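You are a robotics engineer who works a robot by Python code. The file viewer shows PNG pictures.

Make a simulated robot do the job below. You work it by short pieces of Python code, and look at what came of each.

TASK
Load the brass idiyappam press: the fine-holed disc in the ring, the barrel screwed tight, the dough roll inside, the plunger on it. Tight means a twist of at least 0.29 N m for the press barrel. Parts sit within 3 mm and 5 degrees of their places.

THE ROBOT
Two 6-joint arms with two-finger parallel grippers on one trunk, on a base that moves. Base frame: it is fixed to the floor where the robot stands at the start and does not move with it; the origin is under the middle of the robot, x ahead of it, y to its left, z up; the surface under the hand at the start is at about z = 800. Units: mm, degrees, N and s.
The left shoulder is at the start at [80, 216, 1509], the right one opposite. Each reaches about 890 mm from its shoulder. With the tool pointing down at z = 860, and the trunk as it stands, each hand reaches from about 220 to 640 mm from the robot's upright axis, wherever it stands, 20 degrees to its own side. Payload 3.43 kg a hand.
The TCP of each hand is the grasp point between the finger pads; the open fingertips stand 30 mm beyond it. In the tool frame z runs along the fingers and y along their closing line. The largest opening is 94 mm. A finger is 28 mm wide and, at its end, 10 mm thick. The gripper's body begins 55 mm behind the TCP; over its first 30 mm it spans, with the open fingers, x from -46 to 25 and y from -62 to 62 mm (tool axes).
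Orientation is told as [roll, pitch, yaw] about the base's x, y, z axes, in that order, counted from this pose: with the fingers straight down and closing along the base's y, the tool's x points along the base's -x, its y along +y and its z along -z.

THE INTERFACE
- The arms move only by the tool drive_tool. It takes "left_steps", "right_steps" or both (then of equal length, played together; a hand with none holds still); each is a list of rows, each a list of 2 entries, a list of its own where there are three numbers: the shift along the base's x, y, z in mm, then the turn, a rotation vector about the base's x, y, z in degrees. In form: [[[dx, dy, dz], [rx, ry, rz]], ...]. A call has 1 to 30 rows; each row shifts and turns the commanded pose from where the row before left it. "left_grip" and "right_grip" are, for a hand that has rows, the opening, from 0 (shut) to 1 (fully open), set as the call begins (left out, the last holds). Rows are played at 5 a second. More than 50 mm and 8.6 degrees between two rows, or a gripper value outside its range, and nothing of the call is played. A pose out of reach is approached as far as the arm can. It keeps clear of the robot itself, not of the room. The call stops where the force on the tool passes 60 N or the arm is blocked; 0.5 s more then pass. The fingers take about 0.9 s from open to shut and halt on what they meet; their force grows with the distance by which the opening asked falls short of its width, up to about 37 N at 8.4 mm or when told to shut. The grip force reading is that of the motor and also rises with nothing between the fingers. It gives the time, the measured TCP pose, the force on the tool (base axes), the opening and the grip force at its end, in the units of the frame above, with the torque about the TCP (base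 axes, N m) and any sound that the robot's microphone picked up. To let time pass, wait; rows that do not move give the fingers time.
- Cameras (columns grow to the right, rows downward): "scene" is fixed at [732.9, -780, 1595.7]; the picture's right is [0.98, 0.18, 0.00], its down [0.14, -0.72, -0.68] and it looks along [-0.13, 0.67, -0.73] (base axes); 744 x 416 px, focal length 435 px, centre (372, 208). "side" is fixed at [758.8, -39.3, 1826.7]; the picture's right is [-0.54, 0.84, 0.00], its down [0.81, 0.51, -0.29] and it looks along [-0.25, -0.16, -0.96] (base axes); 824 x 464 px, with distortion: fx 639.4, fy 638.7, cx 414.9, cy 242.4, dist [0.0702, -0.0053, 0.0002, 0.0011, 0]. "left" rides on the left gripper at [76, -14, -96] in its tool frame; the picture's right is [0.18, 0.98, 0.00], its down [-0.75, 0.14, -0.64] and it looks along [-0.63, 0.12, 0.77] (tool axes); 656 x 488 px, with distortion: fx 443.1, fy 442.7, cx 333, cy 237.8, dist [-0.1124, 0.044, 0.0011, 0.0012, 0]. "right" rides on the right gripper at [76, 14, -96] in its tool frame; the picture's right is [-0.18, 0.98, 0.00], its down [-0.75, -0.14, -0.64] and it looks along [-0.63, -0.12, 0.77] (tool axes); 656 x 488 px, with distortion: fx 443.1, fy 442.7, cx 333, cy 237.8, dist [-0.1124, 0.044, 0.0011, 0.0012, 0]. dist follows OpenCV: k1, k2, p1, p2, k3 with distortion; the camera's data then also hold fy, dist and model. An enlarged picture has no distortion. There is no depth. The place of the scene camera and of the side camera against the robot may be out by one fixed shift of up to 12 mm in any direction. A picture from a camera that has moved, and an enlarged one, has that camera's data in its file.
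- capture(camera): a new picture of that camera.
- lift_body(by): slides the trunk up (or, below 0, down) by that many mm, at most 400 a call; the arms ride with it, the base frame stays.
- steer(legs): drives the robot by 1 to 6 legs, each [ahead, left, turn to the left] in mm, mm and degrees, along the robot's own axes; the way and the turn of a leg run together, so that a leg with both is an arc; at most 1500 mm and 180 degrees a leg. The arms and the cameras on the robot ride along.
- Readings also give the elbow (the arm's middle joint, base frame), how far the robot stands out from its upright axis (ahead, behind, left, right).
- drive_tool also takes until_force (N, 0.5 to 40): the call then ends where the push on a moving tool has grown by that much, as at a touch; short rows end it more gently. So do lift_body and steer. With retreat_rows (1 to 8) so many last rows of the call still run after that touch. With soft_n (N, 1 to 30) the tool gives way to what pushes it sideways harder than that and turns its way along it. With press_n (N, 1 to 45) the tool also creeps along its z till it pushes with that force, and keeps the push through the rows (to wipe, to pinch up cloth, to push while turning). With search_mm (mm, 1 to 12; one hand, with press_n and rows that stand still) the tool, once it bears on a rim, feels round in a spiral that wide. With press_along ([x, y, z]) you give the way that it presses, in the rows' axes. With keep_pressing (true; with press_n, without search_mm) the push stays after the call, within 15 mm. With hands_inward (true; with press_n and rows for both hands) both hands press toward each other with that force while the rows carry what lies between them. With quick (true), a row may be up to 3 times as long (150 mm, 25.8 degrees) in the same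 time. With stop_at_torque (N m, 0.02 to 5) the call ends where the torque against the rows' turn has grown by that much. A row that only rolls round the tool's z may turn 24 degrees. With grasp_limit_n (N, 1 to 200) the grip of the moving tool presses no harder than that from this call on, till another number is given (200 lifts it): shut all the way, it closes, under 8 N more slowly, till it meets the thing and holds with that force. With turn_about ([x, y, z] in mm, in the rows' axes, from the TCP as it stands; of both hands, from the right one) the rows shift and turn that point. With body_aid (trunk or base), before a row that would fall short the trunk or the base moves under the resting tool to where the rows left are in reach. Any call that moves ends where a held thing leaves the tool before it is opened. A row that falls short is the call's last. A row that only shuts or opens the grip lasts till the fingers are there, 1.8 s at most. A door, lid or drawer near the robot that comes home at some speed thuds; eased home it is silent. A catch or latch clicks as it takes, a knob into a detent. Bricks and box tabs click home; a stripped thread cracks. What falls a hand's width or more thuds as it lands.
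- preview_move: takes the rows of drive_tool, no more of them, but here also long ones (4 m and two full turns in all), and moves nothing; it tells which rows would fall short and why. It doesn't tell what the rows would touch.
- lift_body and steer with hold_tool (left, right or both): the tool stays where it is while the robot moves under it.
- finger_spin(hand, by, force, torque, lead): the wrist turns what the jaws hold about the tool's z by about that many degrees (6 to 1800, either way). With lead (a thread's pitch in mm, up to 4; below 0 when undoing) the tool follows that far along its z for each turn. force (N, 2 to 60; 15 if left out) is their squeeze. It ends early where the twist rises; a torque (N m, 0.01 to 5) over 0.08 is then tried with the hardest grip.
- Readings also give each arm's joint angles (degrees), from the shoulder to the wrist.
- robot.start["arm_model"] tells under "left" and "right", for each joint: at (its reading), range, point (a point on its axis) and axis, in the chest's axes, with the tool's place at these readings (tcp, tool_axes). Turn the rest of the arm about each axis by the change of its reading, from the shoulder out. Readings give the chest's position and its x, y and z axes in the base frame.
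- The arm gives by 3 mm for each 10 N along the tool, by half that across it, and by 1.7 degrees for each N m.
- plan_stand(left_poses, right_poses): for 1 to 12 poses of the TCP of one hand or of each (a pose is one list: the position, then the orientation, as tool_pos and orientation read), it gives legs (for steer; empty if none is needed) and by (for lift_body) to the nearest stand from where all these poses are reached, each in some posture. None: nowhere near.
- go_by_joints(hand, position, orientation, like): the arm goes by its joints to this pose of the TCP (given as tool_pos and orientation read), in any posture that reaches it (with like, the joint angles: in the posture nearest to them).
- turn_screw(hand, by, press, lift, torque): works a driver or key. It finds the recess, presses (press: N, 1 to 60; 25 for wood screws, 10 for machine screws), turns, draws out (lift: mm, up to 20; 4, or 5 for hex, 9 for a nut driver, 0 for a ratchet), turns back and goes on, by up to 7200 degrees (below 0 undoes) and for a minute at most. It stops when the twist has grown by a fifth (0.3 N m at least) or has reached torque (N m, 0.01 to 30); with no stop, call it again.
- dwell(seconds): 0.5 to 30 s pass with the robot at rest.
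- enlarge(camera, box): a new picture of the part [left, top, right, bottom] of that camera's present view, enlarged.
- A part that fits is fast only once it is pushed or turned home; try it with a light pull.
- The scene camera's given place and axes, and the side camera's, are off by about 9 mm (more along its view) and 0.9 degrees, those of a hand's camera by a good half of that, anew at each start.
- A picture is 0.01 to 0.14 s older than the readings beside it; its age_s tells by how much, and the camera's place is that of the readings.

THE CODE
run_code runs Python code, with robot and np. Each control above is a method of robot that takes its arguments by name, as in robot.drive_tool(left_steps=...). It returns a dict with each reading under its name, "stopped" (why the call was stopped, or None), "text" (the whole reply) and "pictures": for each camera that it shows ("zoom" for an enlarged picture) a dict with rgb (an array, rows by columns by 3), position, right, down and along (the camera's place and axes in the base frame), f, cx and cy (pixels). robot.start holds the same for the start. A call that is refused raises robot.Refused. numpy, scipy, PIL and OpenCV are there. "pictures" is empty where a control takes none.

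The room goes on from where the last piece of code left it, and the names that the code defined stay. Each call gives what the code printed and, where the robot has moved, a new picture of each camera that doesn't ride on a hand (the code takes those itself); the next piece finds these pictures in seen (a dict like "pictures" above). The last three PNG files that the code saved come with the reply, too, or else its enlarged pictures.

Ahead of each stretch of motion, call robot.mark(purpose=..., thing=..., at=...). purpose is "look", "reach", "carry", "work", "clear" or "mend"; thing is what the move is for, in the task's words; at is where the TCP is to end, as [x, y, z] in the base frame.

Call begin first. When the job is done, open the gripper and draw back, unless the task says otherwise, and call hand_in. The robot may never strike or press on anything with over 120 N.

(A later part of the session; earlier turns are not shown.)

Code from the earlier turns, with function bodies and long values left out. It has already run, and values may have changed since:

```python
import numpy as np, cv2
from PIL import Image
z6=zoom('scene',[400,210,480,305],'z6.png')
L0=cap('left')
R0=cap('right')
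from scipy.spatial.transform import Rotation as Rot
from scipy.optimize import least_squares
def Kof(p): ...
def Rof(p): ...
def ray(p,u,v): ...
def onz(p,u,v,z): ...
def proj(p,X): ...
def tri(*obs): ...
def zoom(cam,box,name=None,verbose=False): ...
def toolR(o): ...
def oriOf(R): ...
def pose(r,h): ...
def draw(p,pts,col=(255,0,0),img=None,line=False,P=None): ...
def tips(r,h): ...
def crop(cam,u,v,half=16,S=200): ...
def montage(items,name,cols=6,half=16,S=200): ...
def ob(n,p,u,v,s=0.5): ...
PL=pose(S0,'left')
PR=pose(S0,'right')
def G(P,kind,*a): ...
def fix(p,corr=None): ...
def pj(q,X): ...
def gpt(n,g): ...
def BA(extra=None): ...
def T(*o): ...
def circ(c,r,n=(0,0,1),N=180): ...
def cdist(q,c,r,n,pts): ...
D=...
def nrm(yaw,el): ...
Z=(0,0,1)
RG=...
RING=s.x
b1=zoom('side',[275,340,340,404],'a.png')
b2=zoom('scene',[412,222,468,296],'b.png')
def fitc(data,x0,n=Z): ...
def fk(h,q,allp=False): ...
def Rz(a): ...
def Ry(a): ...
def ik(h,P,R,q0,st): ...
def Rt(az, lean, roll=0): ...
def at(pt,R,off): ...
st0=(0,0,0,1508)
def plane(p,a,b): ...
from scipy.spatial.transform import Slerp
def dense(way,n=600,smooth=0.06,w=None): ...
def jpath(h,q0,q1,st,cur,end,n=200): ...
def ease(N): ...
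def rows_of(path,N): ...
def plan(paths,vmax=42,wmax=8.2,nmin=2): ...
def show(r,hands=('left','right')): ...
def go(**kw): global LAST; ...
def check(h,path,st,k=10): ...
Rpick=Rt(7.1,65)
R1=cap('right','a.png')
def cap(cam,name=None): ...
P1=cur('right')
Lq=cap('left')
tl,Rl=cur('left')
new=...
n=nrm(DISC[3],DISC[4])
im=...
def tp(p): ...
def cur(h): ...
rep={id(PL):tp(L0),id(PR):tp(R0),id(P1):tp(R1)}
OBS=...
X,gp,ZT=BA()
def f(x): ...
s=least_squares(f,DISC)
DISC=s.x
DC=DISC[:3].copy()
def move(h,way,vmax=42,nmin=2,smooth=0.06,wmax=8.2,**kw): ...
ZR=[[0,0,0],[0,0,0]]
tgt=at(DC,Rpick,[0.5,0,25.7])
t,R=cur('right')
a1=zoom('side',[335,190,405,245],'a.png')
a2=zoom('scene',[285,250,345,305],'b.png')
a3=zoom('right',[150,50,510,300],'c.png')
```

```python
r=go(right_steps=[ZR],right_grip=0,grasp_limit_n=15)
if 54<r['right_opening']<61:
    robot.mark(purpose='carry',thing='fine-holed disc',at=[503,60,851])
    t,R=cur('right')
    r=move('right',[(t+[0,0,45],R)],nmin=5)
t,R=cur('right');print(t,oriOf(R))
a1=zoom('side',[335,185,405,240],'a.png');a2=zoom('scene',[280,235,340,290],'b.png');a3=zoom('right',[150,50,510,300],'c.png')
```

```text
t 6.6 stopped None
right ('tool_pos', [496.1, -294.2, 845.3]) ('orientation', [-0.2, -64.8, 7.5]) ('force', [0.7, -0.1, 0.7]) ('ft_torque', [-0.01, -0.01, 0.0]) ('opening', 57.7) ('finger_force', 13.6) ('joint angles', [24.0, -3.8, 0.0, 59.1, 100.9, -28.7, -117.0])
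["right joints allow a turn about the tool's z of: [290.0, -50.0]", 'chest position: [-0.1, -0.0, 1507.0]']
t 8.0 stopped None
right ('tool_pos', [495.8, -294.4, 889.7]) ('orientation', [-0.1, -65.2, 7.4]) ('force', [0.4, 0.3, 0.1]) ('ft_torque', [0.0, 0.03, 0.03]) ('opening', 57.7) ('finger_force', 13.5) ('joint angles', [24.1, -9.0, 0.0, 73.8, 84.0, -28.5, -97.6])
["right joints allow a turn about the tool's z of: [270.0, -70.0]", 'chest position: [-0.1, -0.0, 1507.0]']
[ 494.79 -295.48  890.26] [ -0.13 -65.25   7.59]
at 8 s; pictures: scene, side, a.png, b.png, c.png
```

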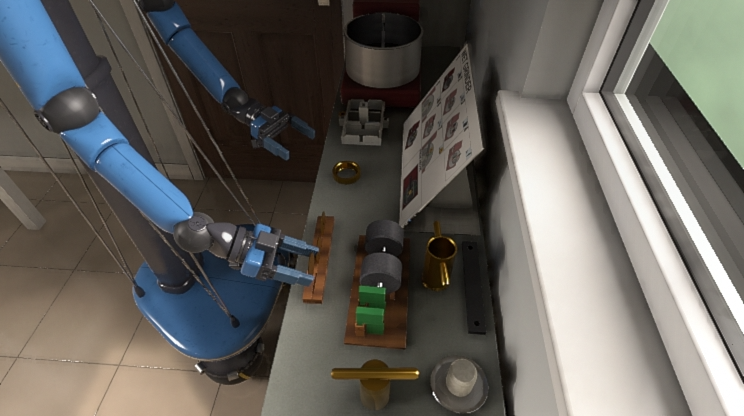

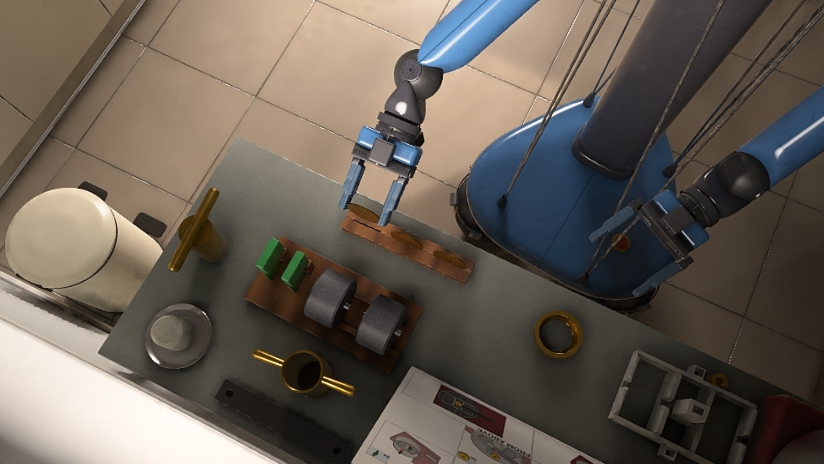

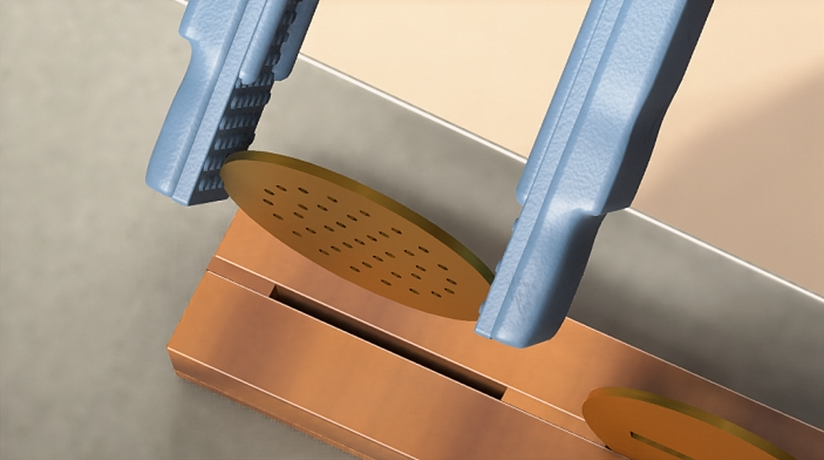

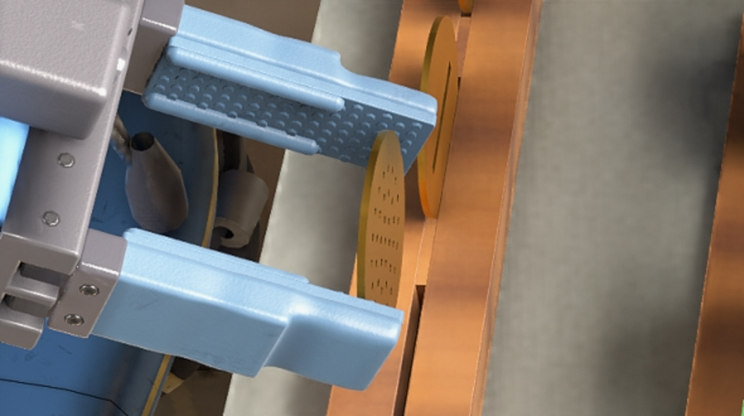

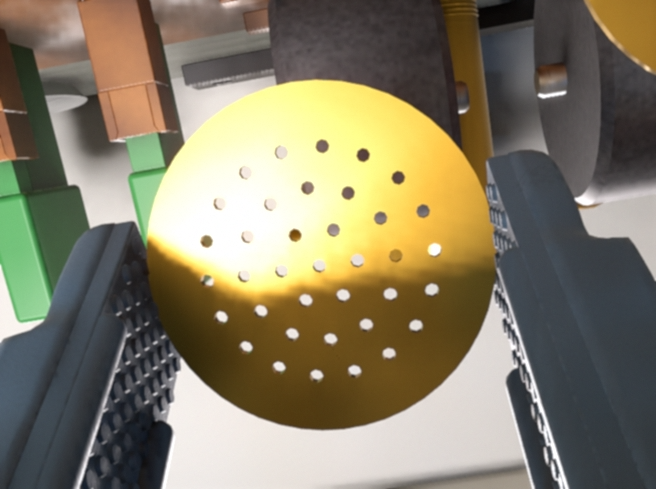

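```python
def fr(x):
    cx,cy,zt,ro,rc,ri,zi,rl,zl,zb=x
    m=dict(o=(zt,ro),c=(zt,rc),i=(zi,ri),b=(zb,ro),l=(zl,rl),f=(zl,ri))
    return np.concatenate([cdist(fix(p),[cx,cy,m[k][0]],m[k][1],Z,pts) for p,k,pts in RG])
s=least_squares(fr,RING);print('ring',s.x,np.std(s.fun));RING=s.x;RC=RING[:3].copy()
dface=[(147,255),(165,172),(230,105),(325,79),(420,110),(478,175),(496,255),(478,335),(415,404),(325,430),(235,405),(170,340)]
D2=[(a3,-1,dface),(a1,1,[(221,180),(245,160),(330,180),(420,229),(480,279),(455,320),(380,303),(300,262),(245,218)]),(a2,1,[(388,131),(403,165),(405,220),(398,295),(368,250),(372,180)])]
def f(x):
    n=nrm(x[3],x[4]);return np.concatenate([cdist(fix(p),x[:3]+s*n*1.1,29.45,n,pts) for p,s,pts in D2])
s=least_squares(f,[516,-293,878,7,0]);print(s.x,np.std(s.fun));DOFF=R.T@(s.x[:3]-t);DN=R.T@nrm(*s.x[3:]);print(DOFF,DN)
Rpl=Rt(80+180,-16)
over=at(RC+[0,0,24],Rpl,DOFF)
c0=cur('right');mid=Slerp([0,1],Rot.from_matrix([c0[1],Rpl]))
pth=dense([c0,at([515,-230,915],mid(0.2).as_matrix(),DOFF),at([508,30,890],mid(0.9).as_matrix(),DOFF),over])
check('right',pth,st0,14)
K=plan({'right':pth},wmax=7);print(len(K['right_steps']));print(robot.preview_move(**K)['text'])
print(ik('right',*at(RC+[0,0,9],Rpl,DOFF),[-24,20,0,50,20,-50,110],st0))
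```

```text
ring [506.29  63.41 819.43  37.54  31.5   30.06 818.52  25.2  804.35 801.82] 0.44803177086381557
[ 515.7  -292.67  877.95    7.68    0.34] 0.39745279311764226
[ 2.35  0.08 24.31] [-0.42  0.    0.91]
[ 24.  -9.   0.  74.  84. -29. -98.] 0.0 tcp [ 495. -295.  890.] wrist [ 310. -320.  976.] cam [ 377. -311.  861.]
[ 16. -12.   0.  83.  57. -20. -59.] 0.0 tcp [ 496. -270.  906.] wrist [ 317. -282. 1006.] cam [ 375. -270.  887.]
[  7. -14.   0.  90.  17. -21.  -7.] 0.0 tcp [ 496. -245.  920.] wrist [ 326. -246. 1034.] cam [ 375. -229.  912.]
[ -1. -13.   0.  94.  -6. -29.  26.] 0.0 tcp [ 497. -219.  928.] wrist [ 338. -211. 1057.] cam [ 379. -189.  932.]
[ -8. -12.   0.  95. -15. -39.  46.] 0.0 tcp [ 498. -191.  928.] wrist [ 352. -178. 1071.] cam [ 385. -149.  946.]
[-13.  -9.   0.  94. -18. -48.  59.] 0.0 tcp [ 499. -164.  927.] wrist [ 367. -147. 1083.] cam [ 393. -110.  958.]
[-18.  -5.   0.  93. -17. -56.  70.] 0.0 tcp [ 500. -136.  925.] wrist [ 384. -119. 1093.] cam [404. -74. 970.]
[-21.  -2.   0.  90. -15. -63.  79.] 0.0 tcp [ 501. -108.  923.] wrist [ 401.  -95. 1101.] cam [417. -40. 981.]
[-23.   2.   0.  87. -12. -69.  88.] 0.0 tcp [502. -80. 921.] wrist [ 419.  -73. 1108.] cam [431.  -9. 992.]
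[-24.   6.   0.  84.  -8. -73.  96.] 0.0 tcp [503. -52. 919.] wrist [ 437.  -53. 1113.] cam [ 447.   19. 1002.]
[-26.  10.   0.  79.  -3. -75. 104.] 0.0 tcp [503. -24. 917.] wrist [ 453.  -36. 1115.] cam [ 464.   44. 1010.]
[-26.  13.   0.  74.   2. -75. 111.] 0.0 tcp [504.   3. 912.] wrist [ 469.  -21. 1113.] cam [ 481.   67. 1014.]
[-27.  17.   0.  66.   7. -72. 118.] 0.0 tcp [505.  29. 897.] wrist [ 483.  -10. 1097.] cam [ 497.   86. 1005.]
[-27.  22.   0.  51.  14. -65. 122.] 0.0 tcp [505.  55. 866.] wrist [ 495.   -1. 1063.] cam [513. 100. 979.]
21
every row is in reach
(array([-27.32,  24.17,   0.  ,  45.59,  14.58, -60.71, 121.17]), np.float64(1.9162636695474422e-11), array([ 241.5 , -131.94, 1192.8 ]), array([ 494.84,   -1.07, 1048.2 ]))
at 8 s; pictures: scene, side
```

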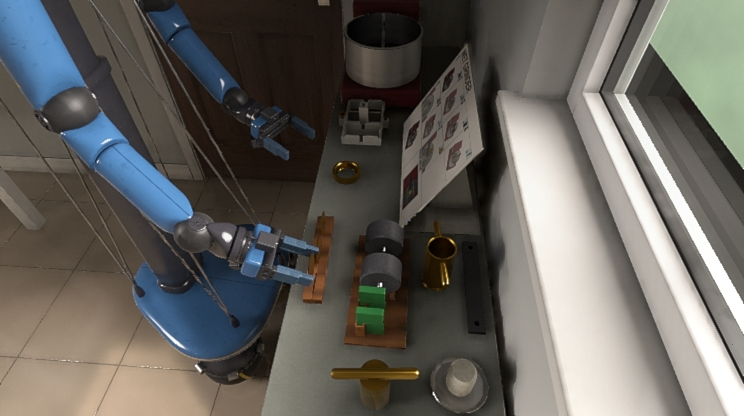

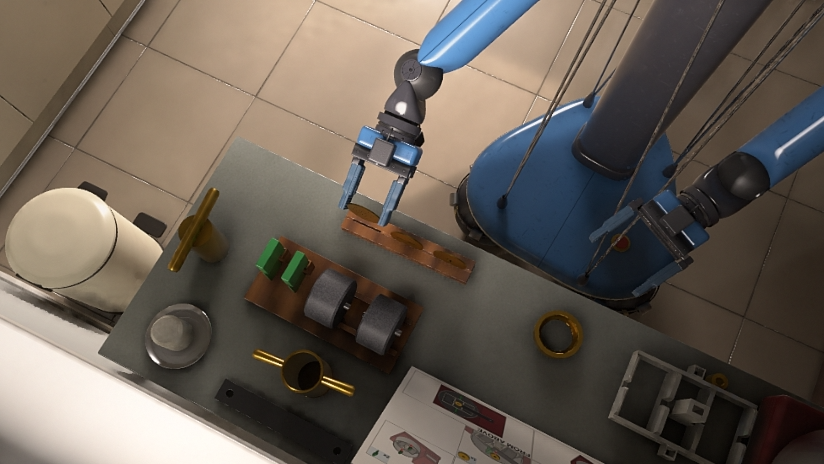

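```python
Rpl=Rt(80+180,-13)
over=at(RC+[0,0,20],Rpl,DOFF)
mid=Slerp([0,1],Rot.from_matrix([c0[1],Rpl]))
pth=dense([c0,at([515,-230,912],mid(0.2).as_matrix(),DOFF),at([508,30,885],mid(0.9).as_matrix(),DOFF),over])
K=plan({'right':pth},nmin=25)
r=go(**K)
t,R=cur('right');print('disc',t+R@DOFF,R@DN)
a1=zoom('side',[515,290,600,370],'a.png');a2=zoom('scene',[320,140,374,189],'b.png');a3=zoom('right',[150,20,510,300],'c.png')
```

```text
t 13.6 stopped None
right ('tool_pos', [504.6, 56.7, 862.4]) ('orientation', [0.0, 13.1, -100.3]) ('force', [1.0, 0.3, -0.3]) ('ft_torque', [0.0, 0.04, 0.0]) ('opening', 57.7) ('finger_force', 14.2) ('joint angles', [-28.5, 24.1, 0.0, 48.3, 11.3, -64.6, 124.5])
["right joints allow a turn about the tool's z of: [40.0, -290.0]", 'chest position: [0.2, -0.7, 1508.8]']
disc [506.78  63.83 838.41] [-0.03 -0.2  -0.98]
at 14 s; pictures: scene, side, a.png, b.png, c.png
```

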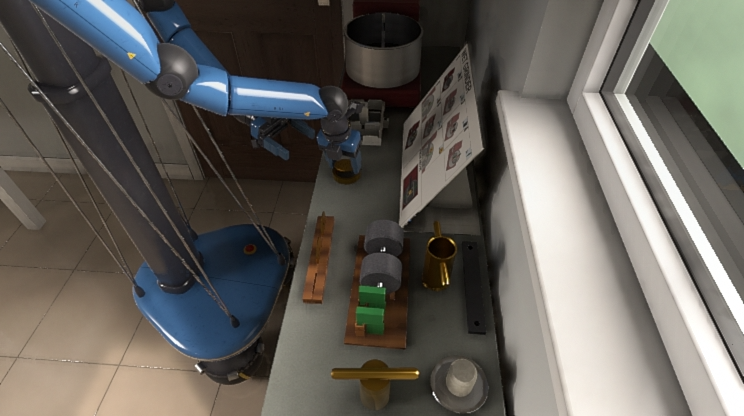

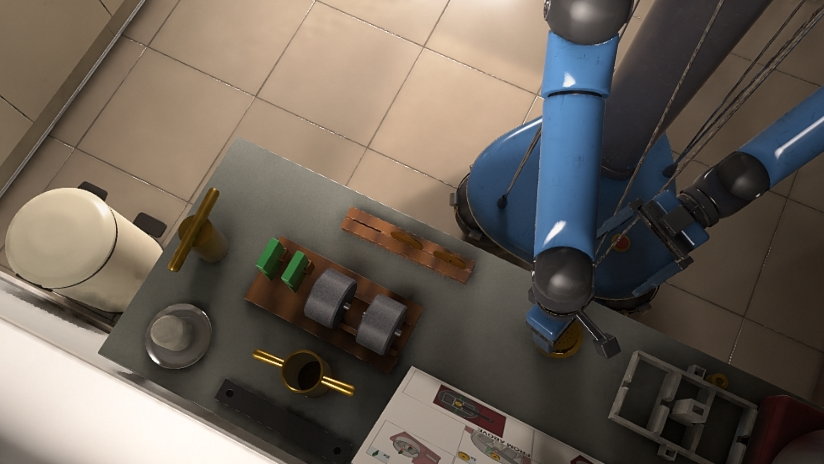

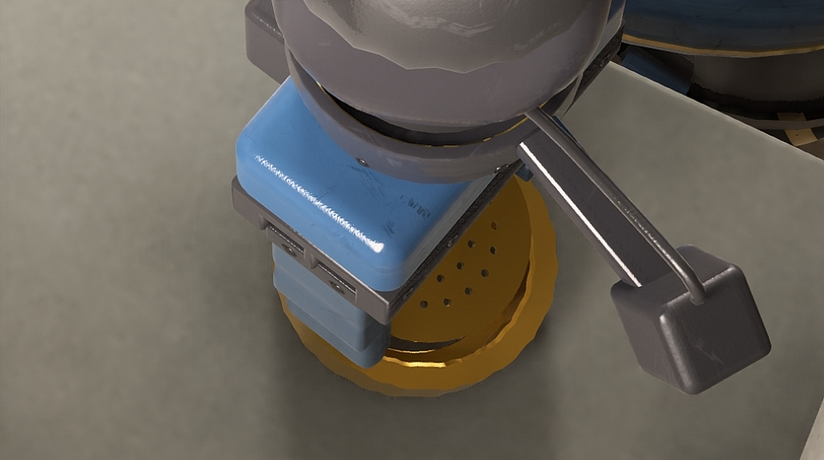

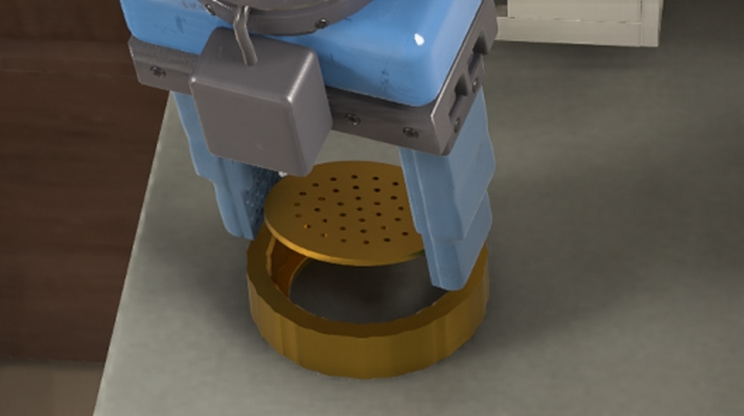

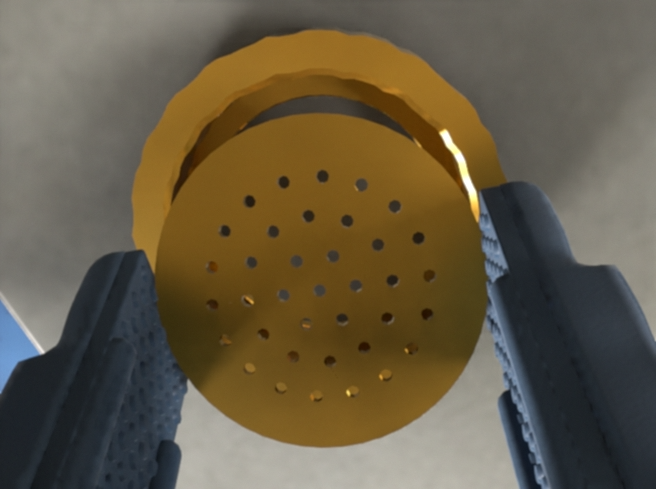

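```python
def fitp(data,c0,n=Z,z=None):
    if z is None: s=least_squares(lambda x:np.concatenate([cdist(fix(p),x,r,n,pts) for p,r,pts in data]),c0);c=s.x
    else: s=least_squares(lambda x:np.concatenate([cdist(fix(p),[x[0],x[1],z],r,n,pts) for p,r,pts in data]),c0[:2]);c=np.r_[s.x,z]
    return c,round(float(np.std(s.fun)),2)
dc=t+R@DOFF;dn=-R@DN
dp=[(156,275),(175,198),(240,134),(322,113),(415,142),(468,202),(486,280),(468,355),(410,421),(322,447),(235,421),(180,365)]
ro=[(132,222),(146,143),(178,93),(218,58),(264,38),(318,29),(375,38),(430,65),(470,103),(497,160)]
rc=[(172,190),(200,130),(240,93),(320,69),(385,83),(445,130),(474,190)]
print('hand: disc',fitp([(a3,29.45,dp)],dc,dn),'expected',dc+1.1*dn)
print('hand: ring',fitp([(a3,37.54,ro),(a3,31.5,rc)],RC),fitp([(a3,37.54,ro),(a3,31.5,rc)],RC,z=RC[2]),RC)
for p,nm in((a1,'a.png'),(a2,'b.png'),(a3,'c.png')):
    im=draw(p,circ(dc+1.1*dn,29.45,dn),line=True,P=fix(p))
    for rr in(37.54,31.5): im=draw(p,circ(RC,rr),(0,255,0),im,True,fix(p))
    Image.fromarray(im).save(nm)
```

```text
hand: disc (array([506.5 ,  63.73, 836.97]), 0.16) expected [506.81  64.05 839.49]
hand: ring (array([507.1 ,  66.94, 815.6 ]), 0.47) (array([507.33,  66.81, 819.43]), 0.56) [506.29  63.41 819.43]
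at 14 s; pictures: a.png, b.png, c.png
```

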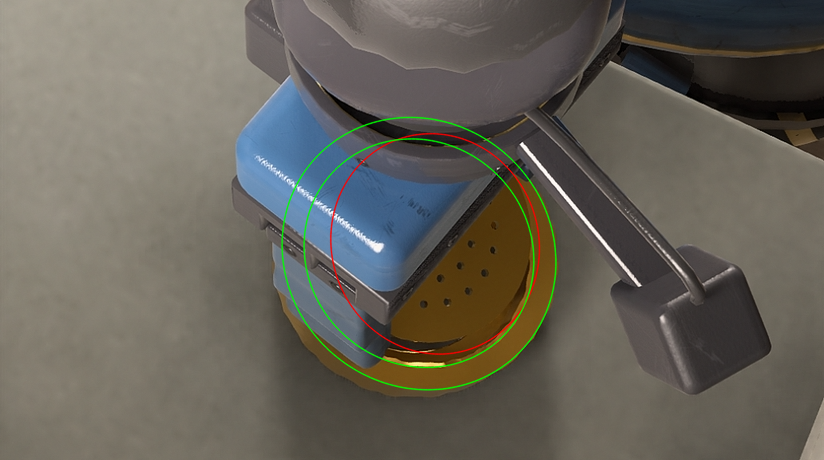

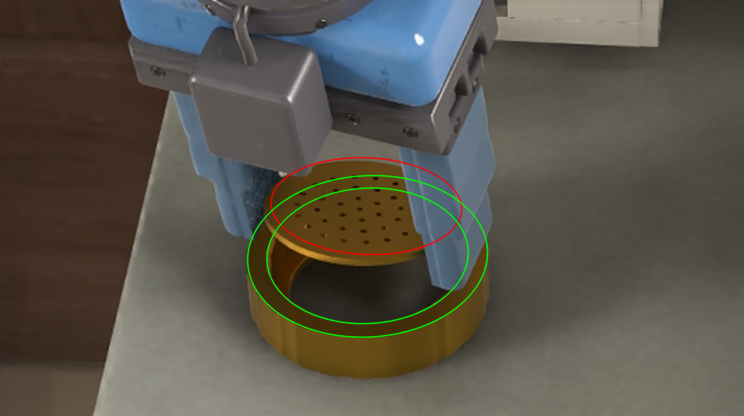

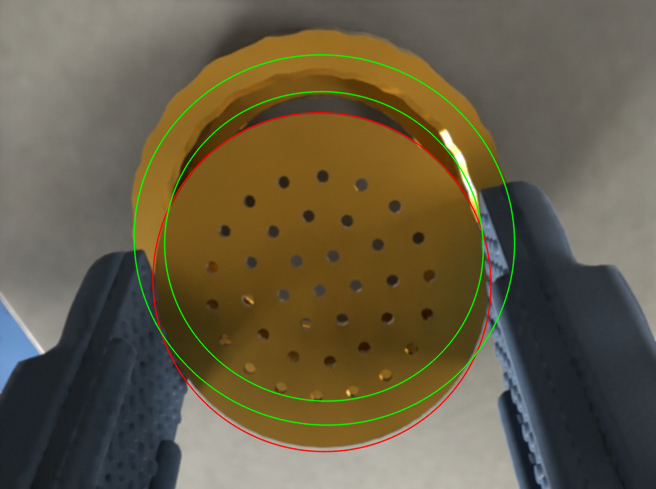

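```python
def step(h,d,rv=(0,0,0),n=3,**kw):
    e=np.diff(ease(n)) if n>2 else np.ones(n)/n
    return go(**{h+'_steps':[[(np.array(d,float)*k).tolist(),(np.array(rv,float)*k).tolist()] for k in e]},**kw)
r=step('right',[0.7,3.0,-8.0],n=4,until_force=3)
t,R=cur('right');print('disc',t+R@DOFF,R@DN)
a1=zoom('side',[515,290,600,370],'a.png');a2=zoom('scene',[320,140,374,189],'b.png');a3=zoom('right',[150,20,510,300],'c.png')
```

```text
t 14.8 stopped None
right ('tool_pos', [506.1, 60.2, 854.9]) ('orientation', [0.0, 13.1, -100.2]) ('force', [0.5, -0.3, -0.7]) ('ft_torque', [0.01, -0.01, 0.01]) ('opening', 57.7) ('finger_force', 13.9) ('joint angles', [-28.8, 25.6, 0.0, 44.5, 11.5, -62.2, 124.4])
["right joints allow a turn about the tool's z of: [40.0, -290.0]", 'chest position: [0.7, -0.4, 1508.8]']
disc [507.65  67.38 832.06] [-0.03 -0.2  -0.98]
at 15 s; pictures: scene, side, a.png, b.png, c.png
```

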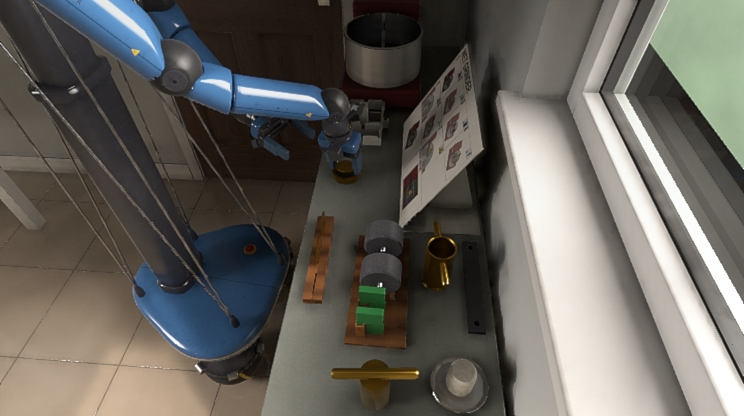

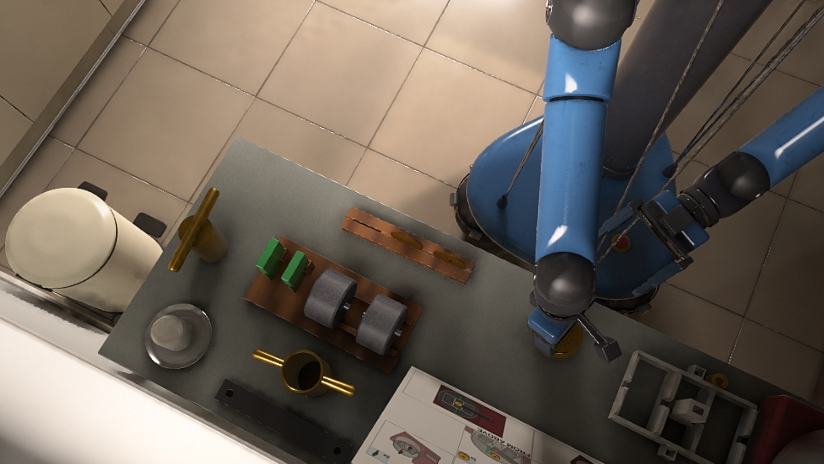

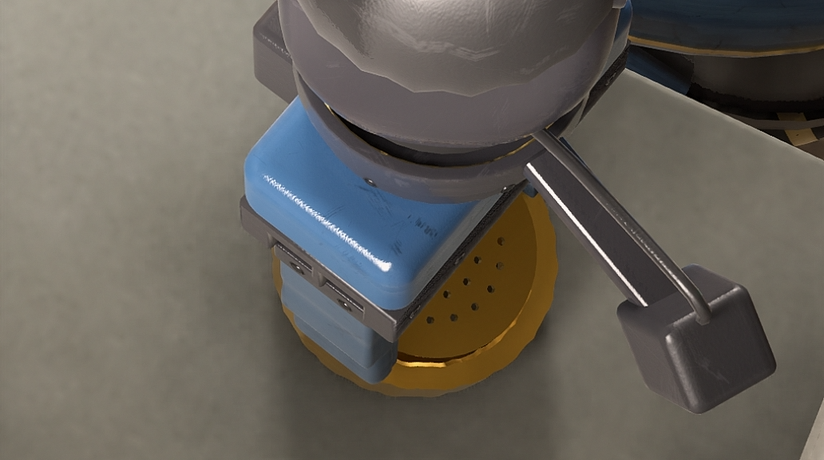

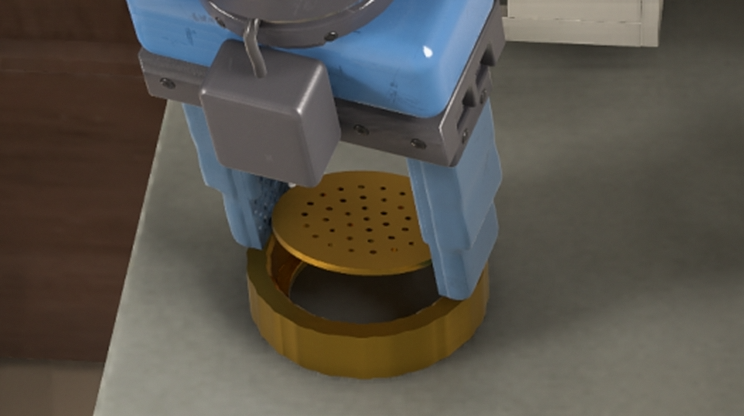

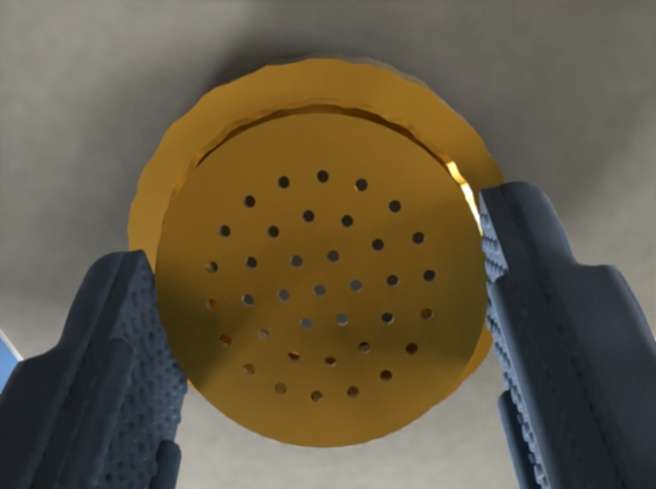

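```python
dc=t+R@DOFF;dn=-R@DN
ro=[(128,235),(141,178),(172,125),(215,87),(265,65),(320,58),(378,67),(432,94),(477,137),(500,170),(491,345),(470,375)]
print('hand: disc',fitp([(a3,29.45,dp)],dc,dn),'ring',fitp([(a3,37.9,ro)],RC))
c,_=fitc([(a2,[(272,218),(280,196),(330,174),(365,171),(405,176),(285,241),(330,263),(380,269),(425,261)]),(a1,[(535,250),(528,285),(505,322),(470,349),(430,358),(400,353),(527,205)])],[*dc,29.4],dn);print('fixed: disc',c,_,'ring',RC)
```

```text
hand: disc (array([507.37,  67.29, 830.62]), 0.16) ring (array([506.75,  66.19, 816.06]), 0.16)
fixed: disc [507.07  63.63 834.15  29.77] 0.32 ring [506.29  63.41 819.43]
at 15 s; pictures: none, as the robot has not moved
```

```python
r=step('right',[-0.6,-0.5,-3.5],n=2,until_force=2.5)
t,R=cur('right');dcx=t+R@DOFF;print('disc',dcx)
a0=zoom('right',[150,20,510,300],'a.png')
if abs(dcx[0]-507.0)<1.1 and abs(dcx[1]-66.7)<1.5:
    r=go(right_steps=[ZR],right_grip=72/94)
a2=zoom('scene',[320,140,374,189],'b.png');a3=zoom('right',[150,20,510,300],'c.png')
```

```text
t 15.5 stopped None
right ('tool_pos', [504.3, 59.1, 849.6]) ('orientation', [-0.1, 13.0, -100.2]) ('force', [0.4, 0.2, -1.1]) ('ft_torque', [0.01, -0.02, 0.03]) ('opening', 57.7) ('finger_force', 13.7) ('joint angles', [-28.9, 25.7, 0.0, 43.6, 11.6, -61.5, 124.3])
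["right joints allow a turn about the tool's z of: [40.0, -290.0]", 'chest position: [0.7, -0.4, 1508.8]']
disc [505.12  67.17 828.39]
at 16 s; pictures: scene, side, a.png, b.png, c.png
```

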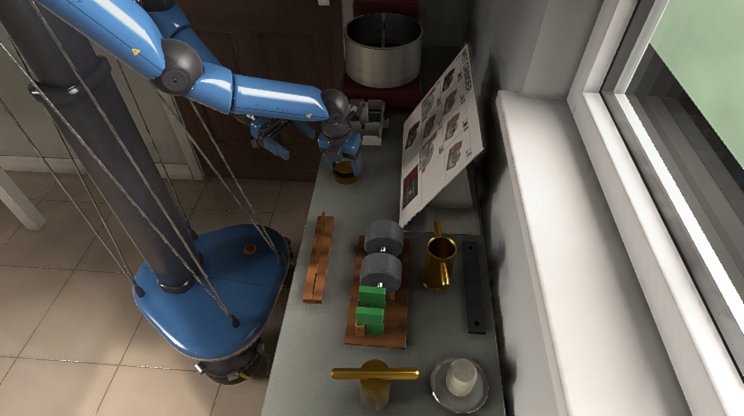

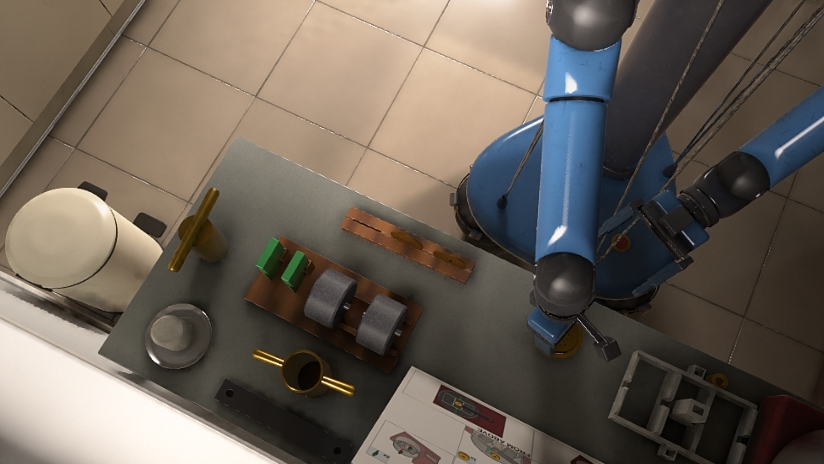

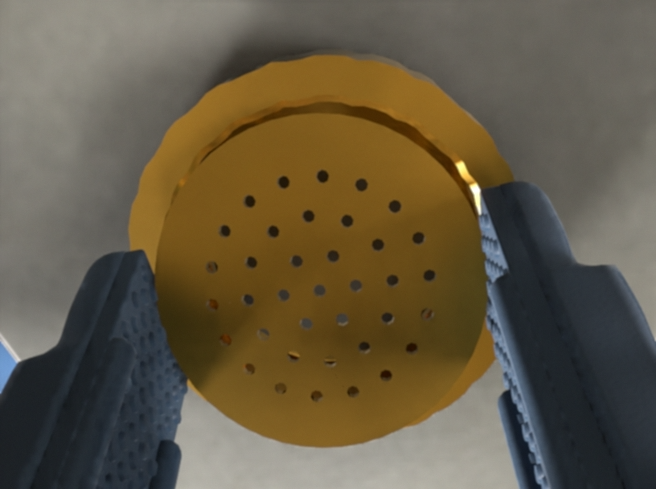

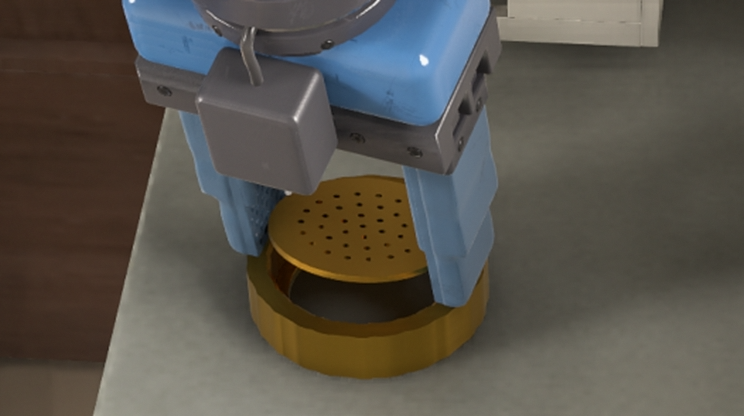

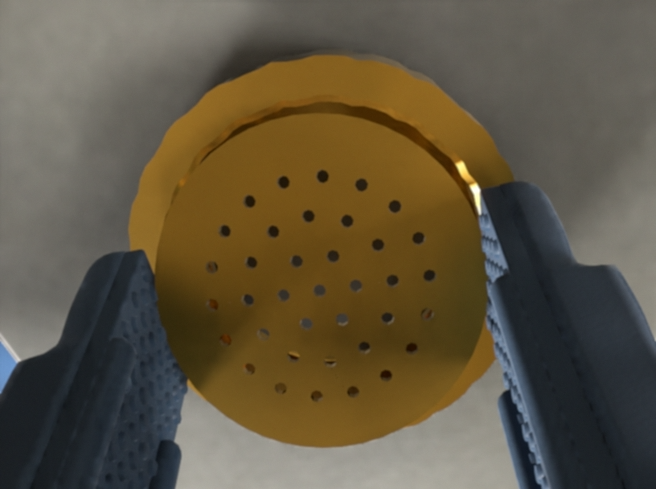

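```python
ro=[(129,232),(142,175),(175,122),(219,84),(270,63),(325,55),(385,65),(440,92),(485,137),(511,175),(496,355),(460,392),(410,425),(192,391)]
print('hand: disc',fitp([(a3,29.45,dp)],dc,dn),'ring',fitp([(a3,37.9,ro)],RC))
r=go(right_steps=[ZR],right_grip=74/94)
a1=zoom('side',[515,290,600,370],'a.png');a2=zoom('scene',[320,140,374,189],'b.png');a3=zoom('right',[150,20,510,300],'c.png')
```

```text
hand: disc (array([504.84,  67.06, 826.99]), 0.16) ring (array([505.26,  66.16, 815.57]), 0.2)
t 16.1 stopped None
right ('tool_pos', [504.5, 59.2, 849.4]) ('orientation', [-0.1, 13.0, -100.2]) ('force', [0.2, 0.7, 0.0]) ('ft_torque', [0.0, -0.04, 0.0]) ('opening', 74.1) ('finger_force', 0.1) ('joint angles', [-28.9, 25.9, 0.0, 43.3, 11.6, -61.4, 124.2])
["right joints allow a turn about the tool's z of: [40.0, -290.0]", 'chest position: [0.6, -0.4, 1508.8]']
at 16 s; pictures: scene, side, a.png, b.png, c.png
```

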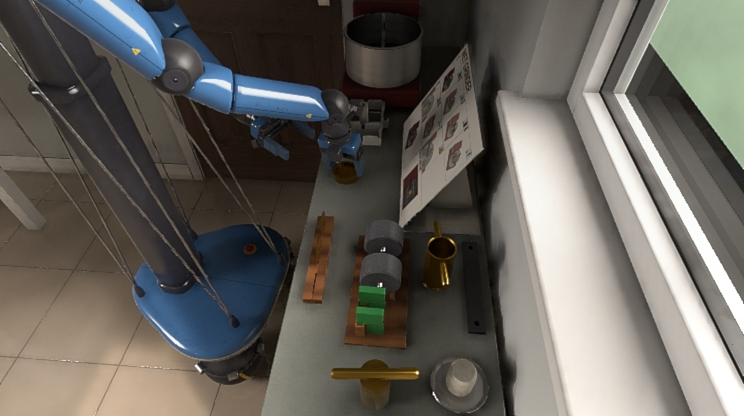

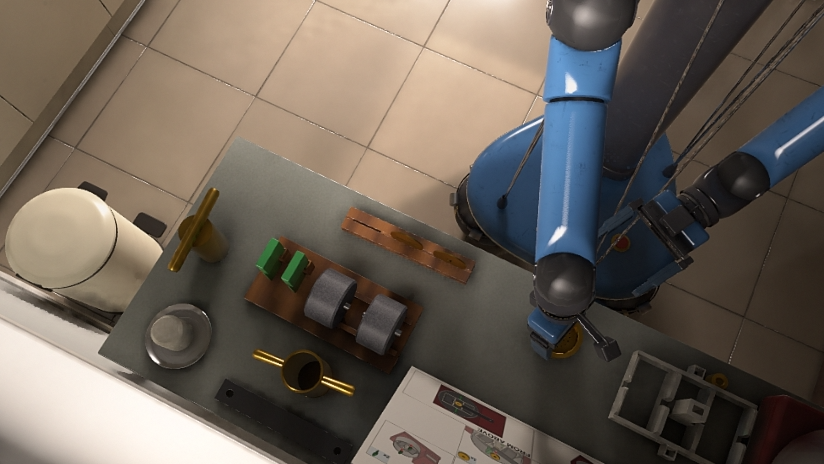

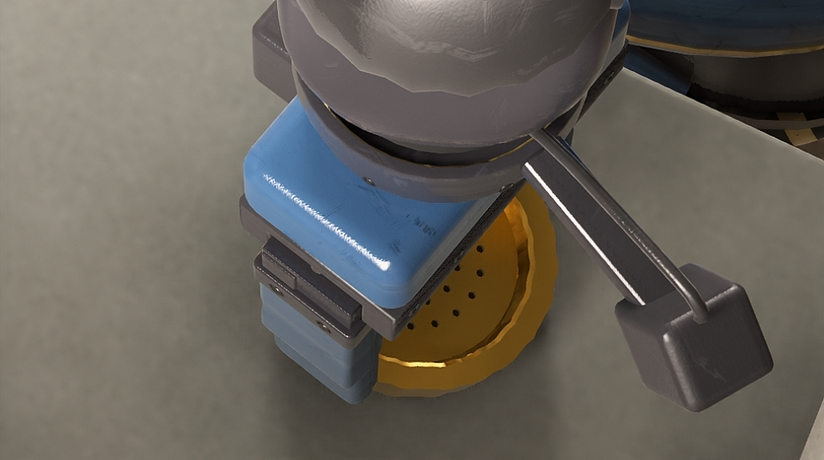

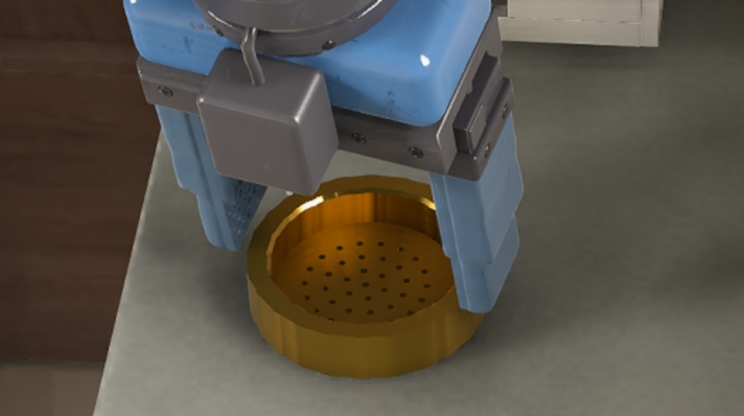

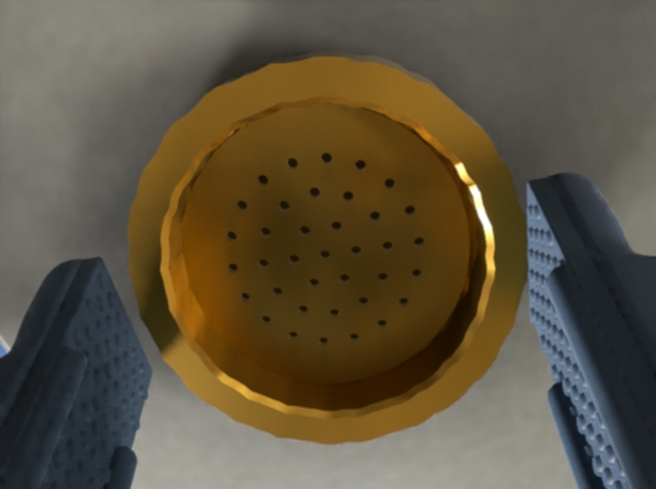

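```python
hh=[(326,157),(360,164),(389,183),(410,210),(419,241),(416,272),(403,301),(382,323),(354,336),(323,340),(293,335),(266,319),(245,296),(233,267),(232,235),(242,205),(263,179),(292,162)]
hs=[(360,244),(381,245),(400,249),(415,259),(426,271),(427,286),(422,299),(339,248),(322,257),(310,269),(304,284),(307,298),(316,310)]
hd=[(479,248),(480,272),(472,295),(456,313),(435,324),(411,326)]
def f(x): return np.concatenate([cdist(fix(p),x[:3]+o,x[3],[x[4],x[5],1],pts) for p,pts,o in((a3,hh,np.array([x[6],x[7],-3.8])),(a2,hs,0),(a1,hd,0))])
s=least_squares(f,[506,63,806,19,0,0,-1,3]);print(s.x,np.degrees(s.x[4:6]),np.std(s.fun))
BC=fitc([(b1,[(220,235),(245,145),(300,90),(380,70),(470,103),(524,215),(505,300),(450,357),(365,379),(270,340)]),(b2,[(296,138),(320,93),(375,76),(440,101),(467,153),(445,195),(390,212),(322,187)])],[769,-226,914,30])[0];print(BC);BC=BC[:3]
print('handle',T((b1,28,97),(b2,405,357)),T((b1,748,372),(z6,356,52)))
st1=(125,-125,17,1508)
def torel(P,R,st): return Rz(-st[2])@(np.array(P,float)-[st[0],st[1],0]),Rz(-st[2])@R
hov=torel(BC+[-15,10,75],Rt(101.5,0),st1);print(hov[0],oriOf(hov[1]))
c0=cur('right')
pth=dense([c0,(c0[0]+[0,-5,60],c0[1]),hov]);check('right',pth,st0)
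```

```text
[505.19  63.66 806.36  19.44  -0.     0.02  -0.42   2.5 ] [-0.13  1.22] 0.10230198965484034
[ 767.97 -227.48  913.16   29.95]
handle (array([ 783.71, -304.09,  897.12]), [0.8, 0.8]) (array([ 752.73, -150.73,  900.15]), [0.2, 0.2])
[ 573.49 -272.03  988.16] [ 0.   0.  84.5]
[-29.  26.   0.  43.  12. -61. 124.] 0.0 tcp [504.  60. 851.] wrist [ 496.   14. 1051.] cam [513. 111. 962.]
[-26.  19.   0.  65.  10. -76. 136.] 0.0 tcp [508.  35. 910.] wrist [ 496.   -9. 1109.] cam [ 530.   83. 1020.]
[-23.  16.   0.  72.   8. -79. 153.] 0.0 tcp [516.  -2. 925.] wrist [ 497.  -42. 1125.] cam [ 556.   35. 1034.]
[-19.  14.   0.  77.   7. -82. 170.] 0.0 tcp [524. -41. 934.] wrist [ 500.  -74. 1135.] cam [ 579.  -21. 1041.]
[-10.  14.   0.  78.  11. -83. 172.] 41.7 tcp [532. -79. 943.] wrist [ 514. -139. 1137.] cam [ 595.  -82. 1048.]
[ -1.  13.   0.  78.  17. -82. 172.] 89.2 tcp [ 541. -118.  952.] wrist [ 517. -209. 1132.] cam [ 602. -143. 1055.]
[  8.  13.   0.  76.  24. -79. 172.] 137.1 tcp [ 549. -156.  961.] wrist [ 507. -278. 1117.] cam [ 602. -203. 1061.]
[ 17.  12.   0.  71.  35. -71. 172.] 182.8 tcp [ 557. -194.  970.] wrist [ 483. -340. 1085.] cam [ 594. -258. 1068.]
[ 20.  46.   0.   2.  53. -52. 172.] 199.3 tcp [ 565. -233.  979.] wrist [ 546. -385. 1042.] cam [ 581. -307. 1076.]
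[ 13.  40.   0.   2.  88. -14. 172.] 226.6 tcp [ 573. -272.  988.] wrist [ 514. -314.  993.] cam [ 566. -348. 1084.]
at 16 s; pictures: none, as the robot has not moved
```

```python
hov=torel(BC+[-8,4,75],Rt(101.5,0),st1)
w1=(c0[0]+[0,-6,50],Rt(-95,-12))
pth=dense([c0,w1,((w1[0]+hov[0])/2+[0,0,25],Rt(-5,-5)),hov]);check('right',pth,st0)
K=plan({'right':pth});print(len(K['right_steps']));pv=robot.preview_move(**K)['text'];print(pv)
if pv.startswith('every row'):
    robot.mark(purpose='reach',thing='barrel',at=(BC-[0,0,8]).tolist())
    r=go(**K,right_grip=80/94)
    if r['stopped'] is None:
        leg=(Rz(-8.5)@[125,-125,0])/0.9963
        r=robot.steer(legs=[[float(leg[0]),float(leg[1]),17]]);LAST=r;print(r['text'])
R2=cap('right','a.png')
```

```text
[-29.  26.   0.  43.  12. -61. 124.] 0.0 tcp [504.  60. 851.] wrist [ 496.   14. 1051.] cam [513. 111. 962.]
[-26.  22.   0.  61.  11. -78. 107.] 0.0 tcp [509.  31. 906.] wrist [ 512.   -9. 1107.] cam [ 501.   86. 1015.]
[-21.  22.   0.  65.  10. -86.  83.] 0.0 tcp [518.  -7. 926.] wrist [ 529.  -40. 1128.] cam [ 488.   44. 1034.]
[-18.  22.   0.  67.   7. -92.  59.] 0.0 tcp [526. -46. 942.] wrist [ 544.  -68. 1145.] cam [ 478.   -6. 1047.]
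[-14.  22.   0.  70.   4. -97.  35.] 0.0 tcp [535. -85. 958.] wrist [ 554.  -95. 1162.] cam [ 473.  -63. 1061.]
[-11.  22.   0.  72.   1. -99.  10.] 0.0 tcp [ 543. -123.  970.] wrist [ 561. -125. 1174.] cam [ 476. -125. 1072.]
[ -6.  22.   0.  74.  -0. -99. -15.] 0.0 tcp [ 552. -163.  975.] wrist [ 565. -161. 1180.] cam [ 488. -190. 1076.]
[ -2.  22.   0.  74.  -1. -99. -40.] 0.0 tcp [ 561. -201.  979.] wrist [ 570. -198. 1184.] cam [ 509. -251. 1078.]
[  3.  23.   0.  74.  -1. -98. -66.] 0.0 tcp [ 570. -241.  984.] wrist [ 574. -238. 1189.] cam [ 538. -307. 1081.]
[  7.  24.   0.  72.   0. -97. -92.] 0.0 tcp [ 578. -280.  988.] wrist [ 578. -280. 1193.] cam [ 571. -355. 1084.]
26
every row is in reach
t 21.8 stopped None
right ('tool_pos', [579.0, -280.7, 989.2]) ('orientation', [0.4, 0.0, 84.7]) ('force', [-0.3, 0.7, -0.3]) ('ft_torque', [0.01, 0.0, 0.0]) ('opening', 79.9) ('finger_force', 0.1) ('joint angles', [7.5, 24.4, 0.0, 72.2, 0.0, -96.8, -92.3])
["right joints allow a turn about the tool's z of: [260.0, -80.0]", 'chest position: [0.9, -0.6, 1508.2]']
clock: 23.5
left_tool_pos: [438.6, 68.0, 880.8]
left_orientation: [-0.2, -78.1, -7.2]
left_force: [-0.7, 0.5, 0.6]
left_ft_torque: [-0.02, -0.03, 0.02]
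left_opening: 94.3
left_finger_force: 0.1
left_joint angles: [-23.6, -23.5, 0.0, 71.8, -1.1, 29.7, 0.8]
left_elbow: [31.6, 114.5, 1161.3]
right_tool_pos: [756.1, -228.0, 988.8]
right_orientation: [0.1, 0.0, 101.2]
right_force: [0.3, 0.1, -0.2]
right_ft_torque: [0.0, -0.03, -0.01]
right_opening: 79.9
right_finger_force: 0.2
right_joint angles: [7.5, 24.4, 0.0, 72.2, 0.0, -96.8, -92.1]
right_elbow: [444.6, -280.6, 1193.0]
trunk travel left (down, up): [-840.0, 0.0]
robot x, y, heading: [131.2, -126.1, 16.7]
stands out: [632.0, 398.0, 347.0, 382.0]
chest position: [120.9, -124.0, 1508.4]
chest axes: [[0.9579, 0.2871, 0.002], [-0.2871, 0.9579, -0.0022], [-0.0025, 0.0015, 1.0]]
at 24 s; pictures: scene, side, a.png
```

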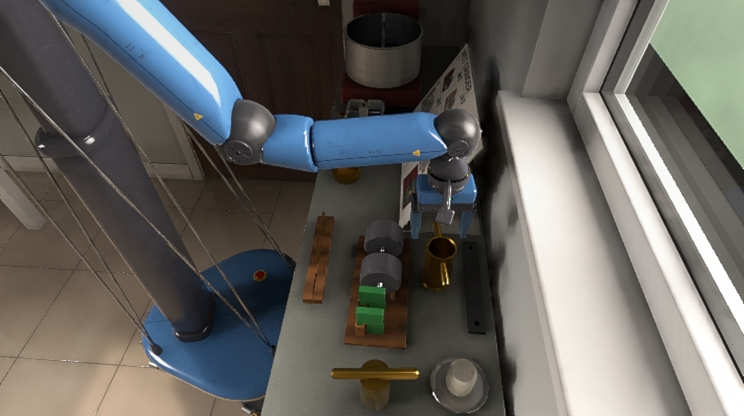

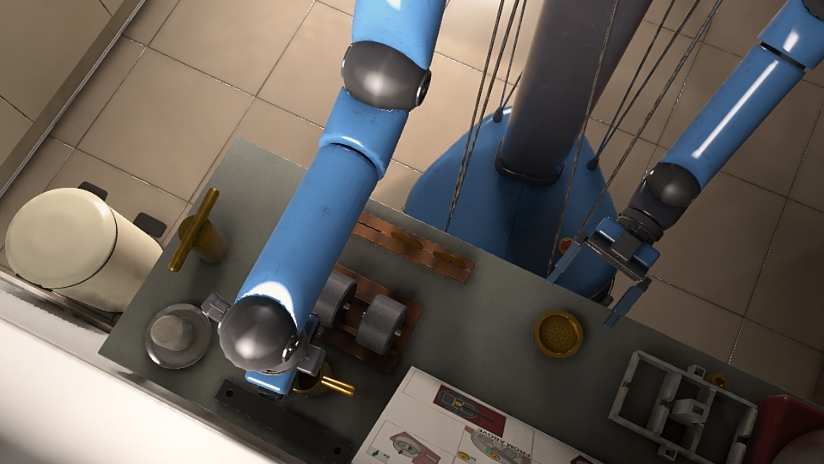

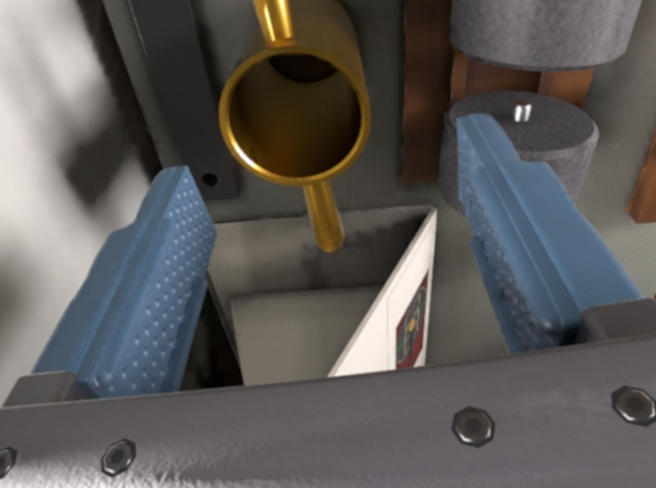

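```python
def cur(h):
    t,R=tp(cap(h));t2,R2_=pose(LAST,h)
    return (t+t2)/2,Rot.from_matrix([R,R2_]).mean().as_matrix()
st1=(120.9,-124,16.7,1508.4)
def marks(h):
    P=cur(h);w=LAST[h+'_opening']
    return [gpt(G(P,'tip',a,b,w),gp) for a in(-1,1) for b in(-1,1)]+[gpt(G(P,'rs',a,b),gp) for a in(-1,1) for b in(-2,-1,1,2)]
a1=zoom('side',[520,205,680,365]);a2=zoom('scene',[400,175,490,265]);a3=zoom('right',[190,0,450,260])
Image.fromarray(draw(a1,marks('left'),P=fix(a1))).save('a.png')
Image.fromarray(draw(a2,marks('right'),P=fix(a2))).save('b.png')
im=draw(a3,circ(BC,29.95),line=True,P=fix(a3));im=draw(a3,[X['hole2'],X['cardA']],img=im,P=fix(a3));Image.fromarray(im).save('c.png')
print(a1['f'],a2['f'],a3['f'])
```

```text
1844.6 2012.2 798.9
at 24 s; pictures: a.png, b.png, c.png
```

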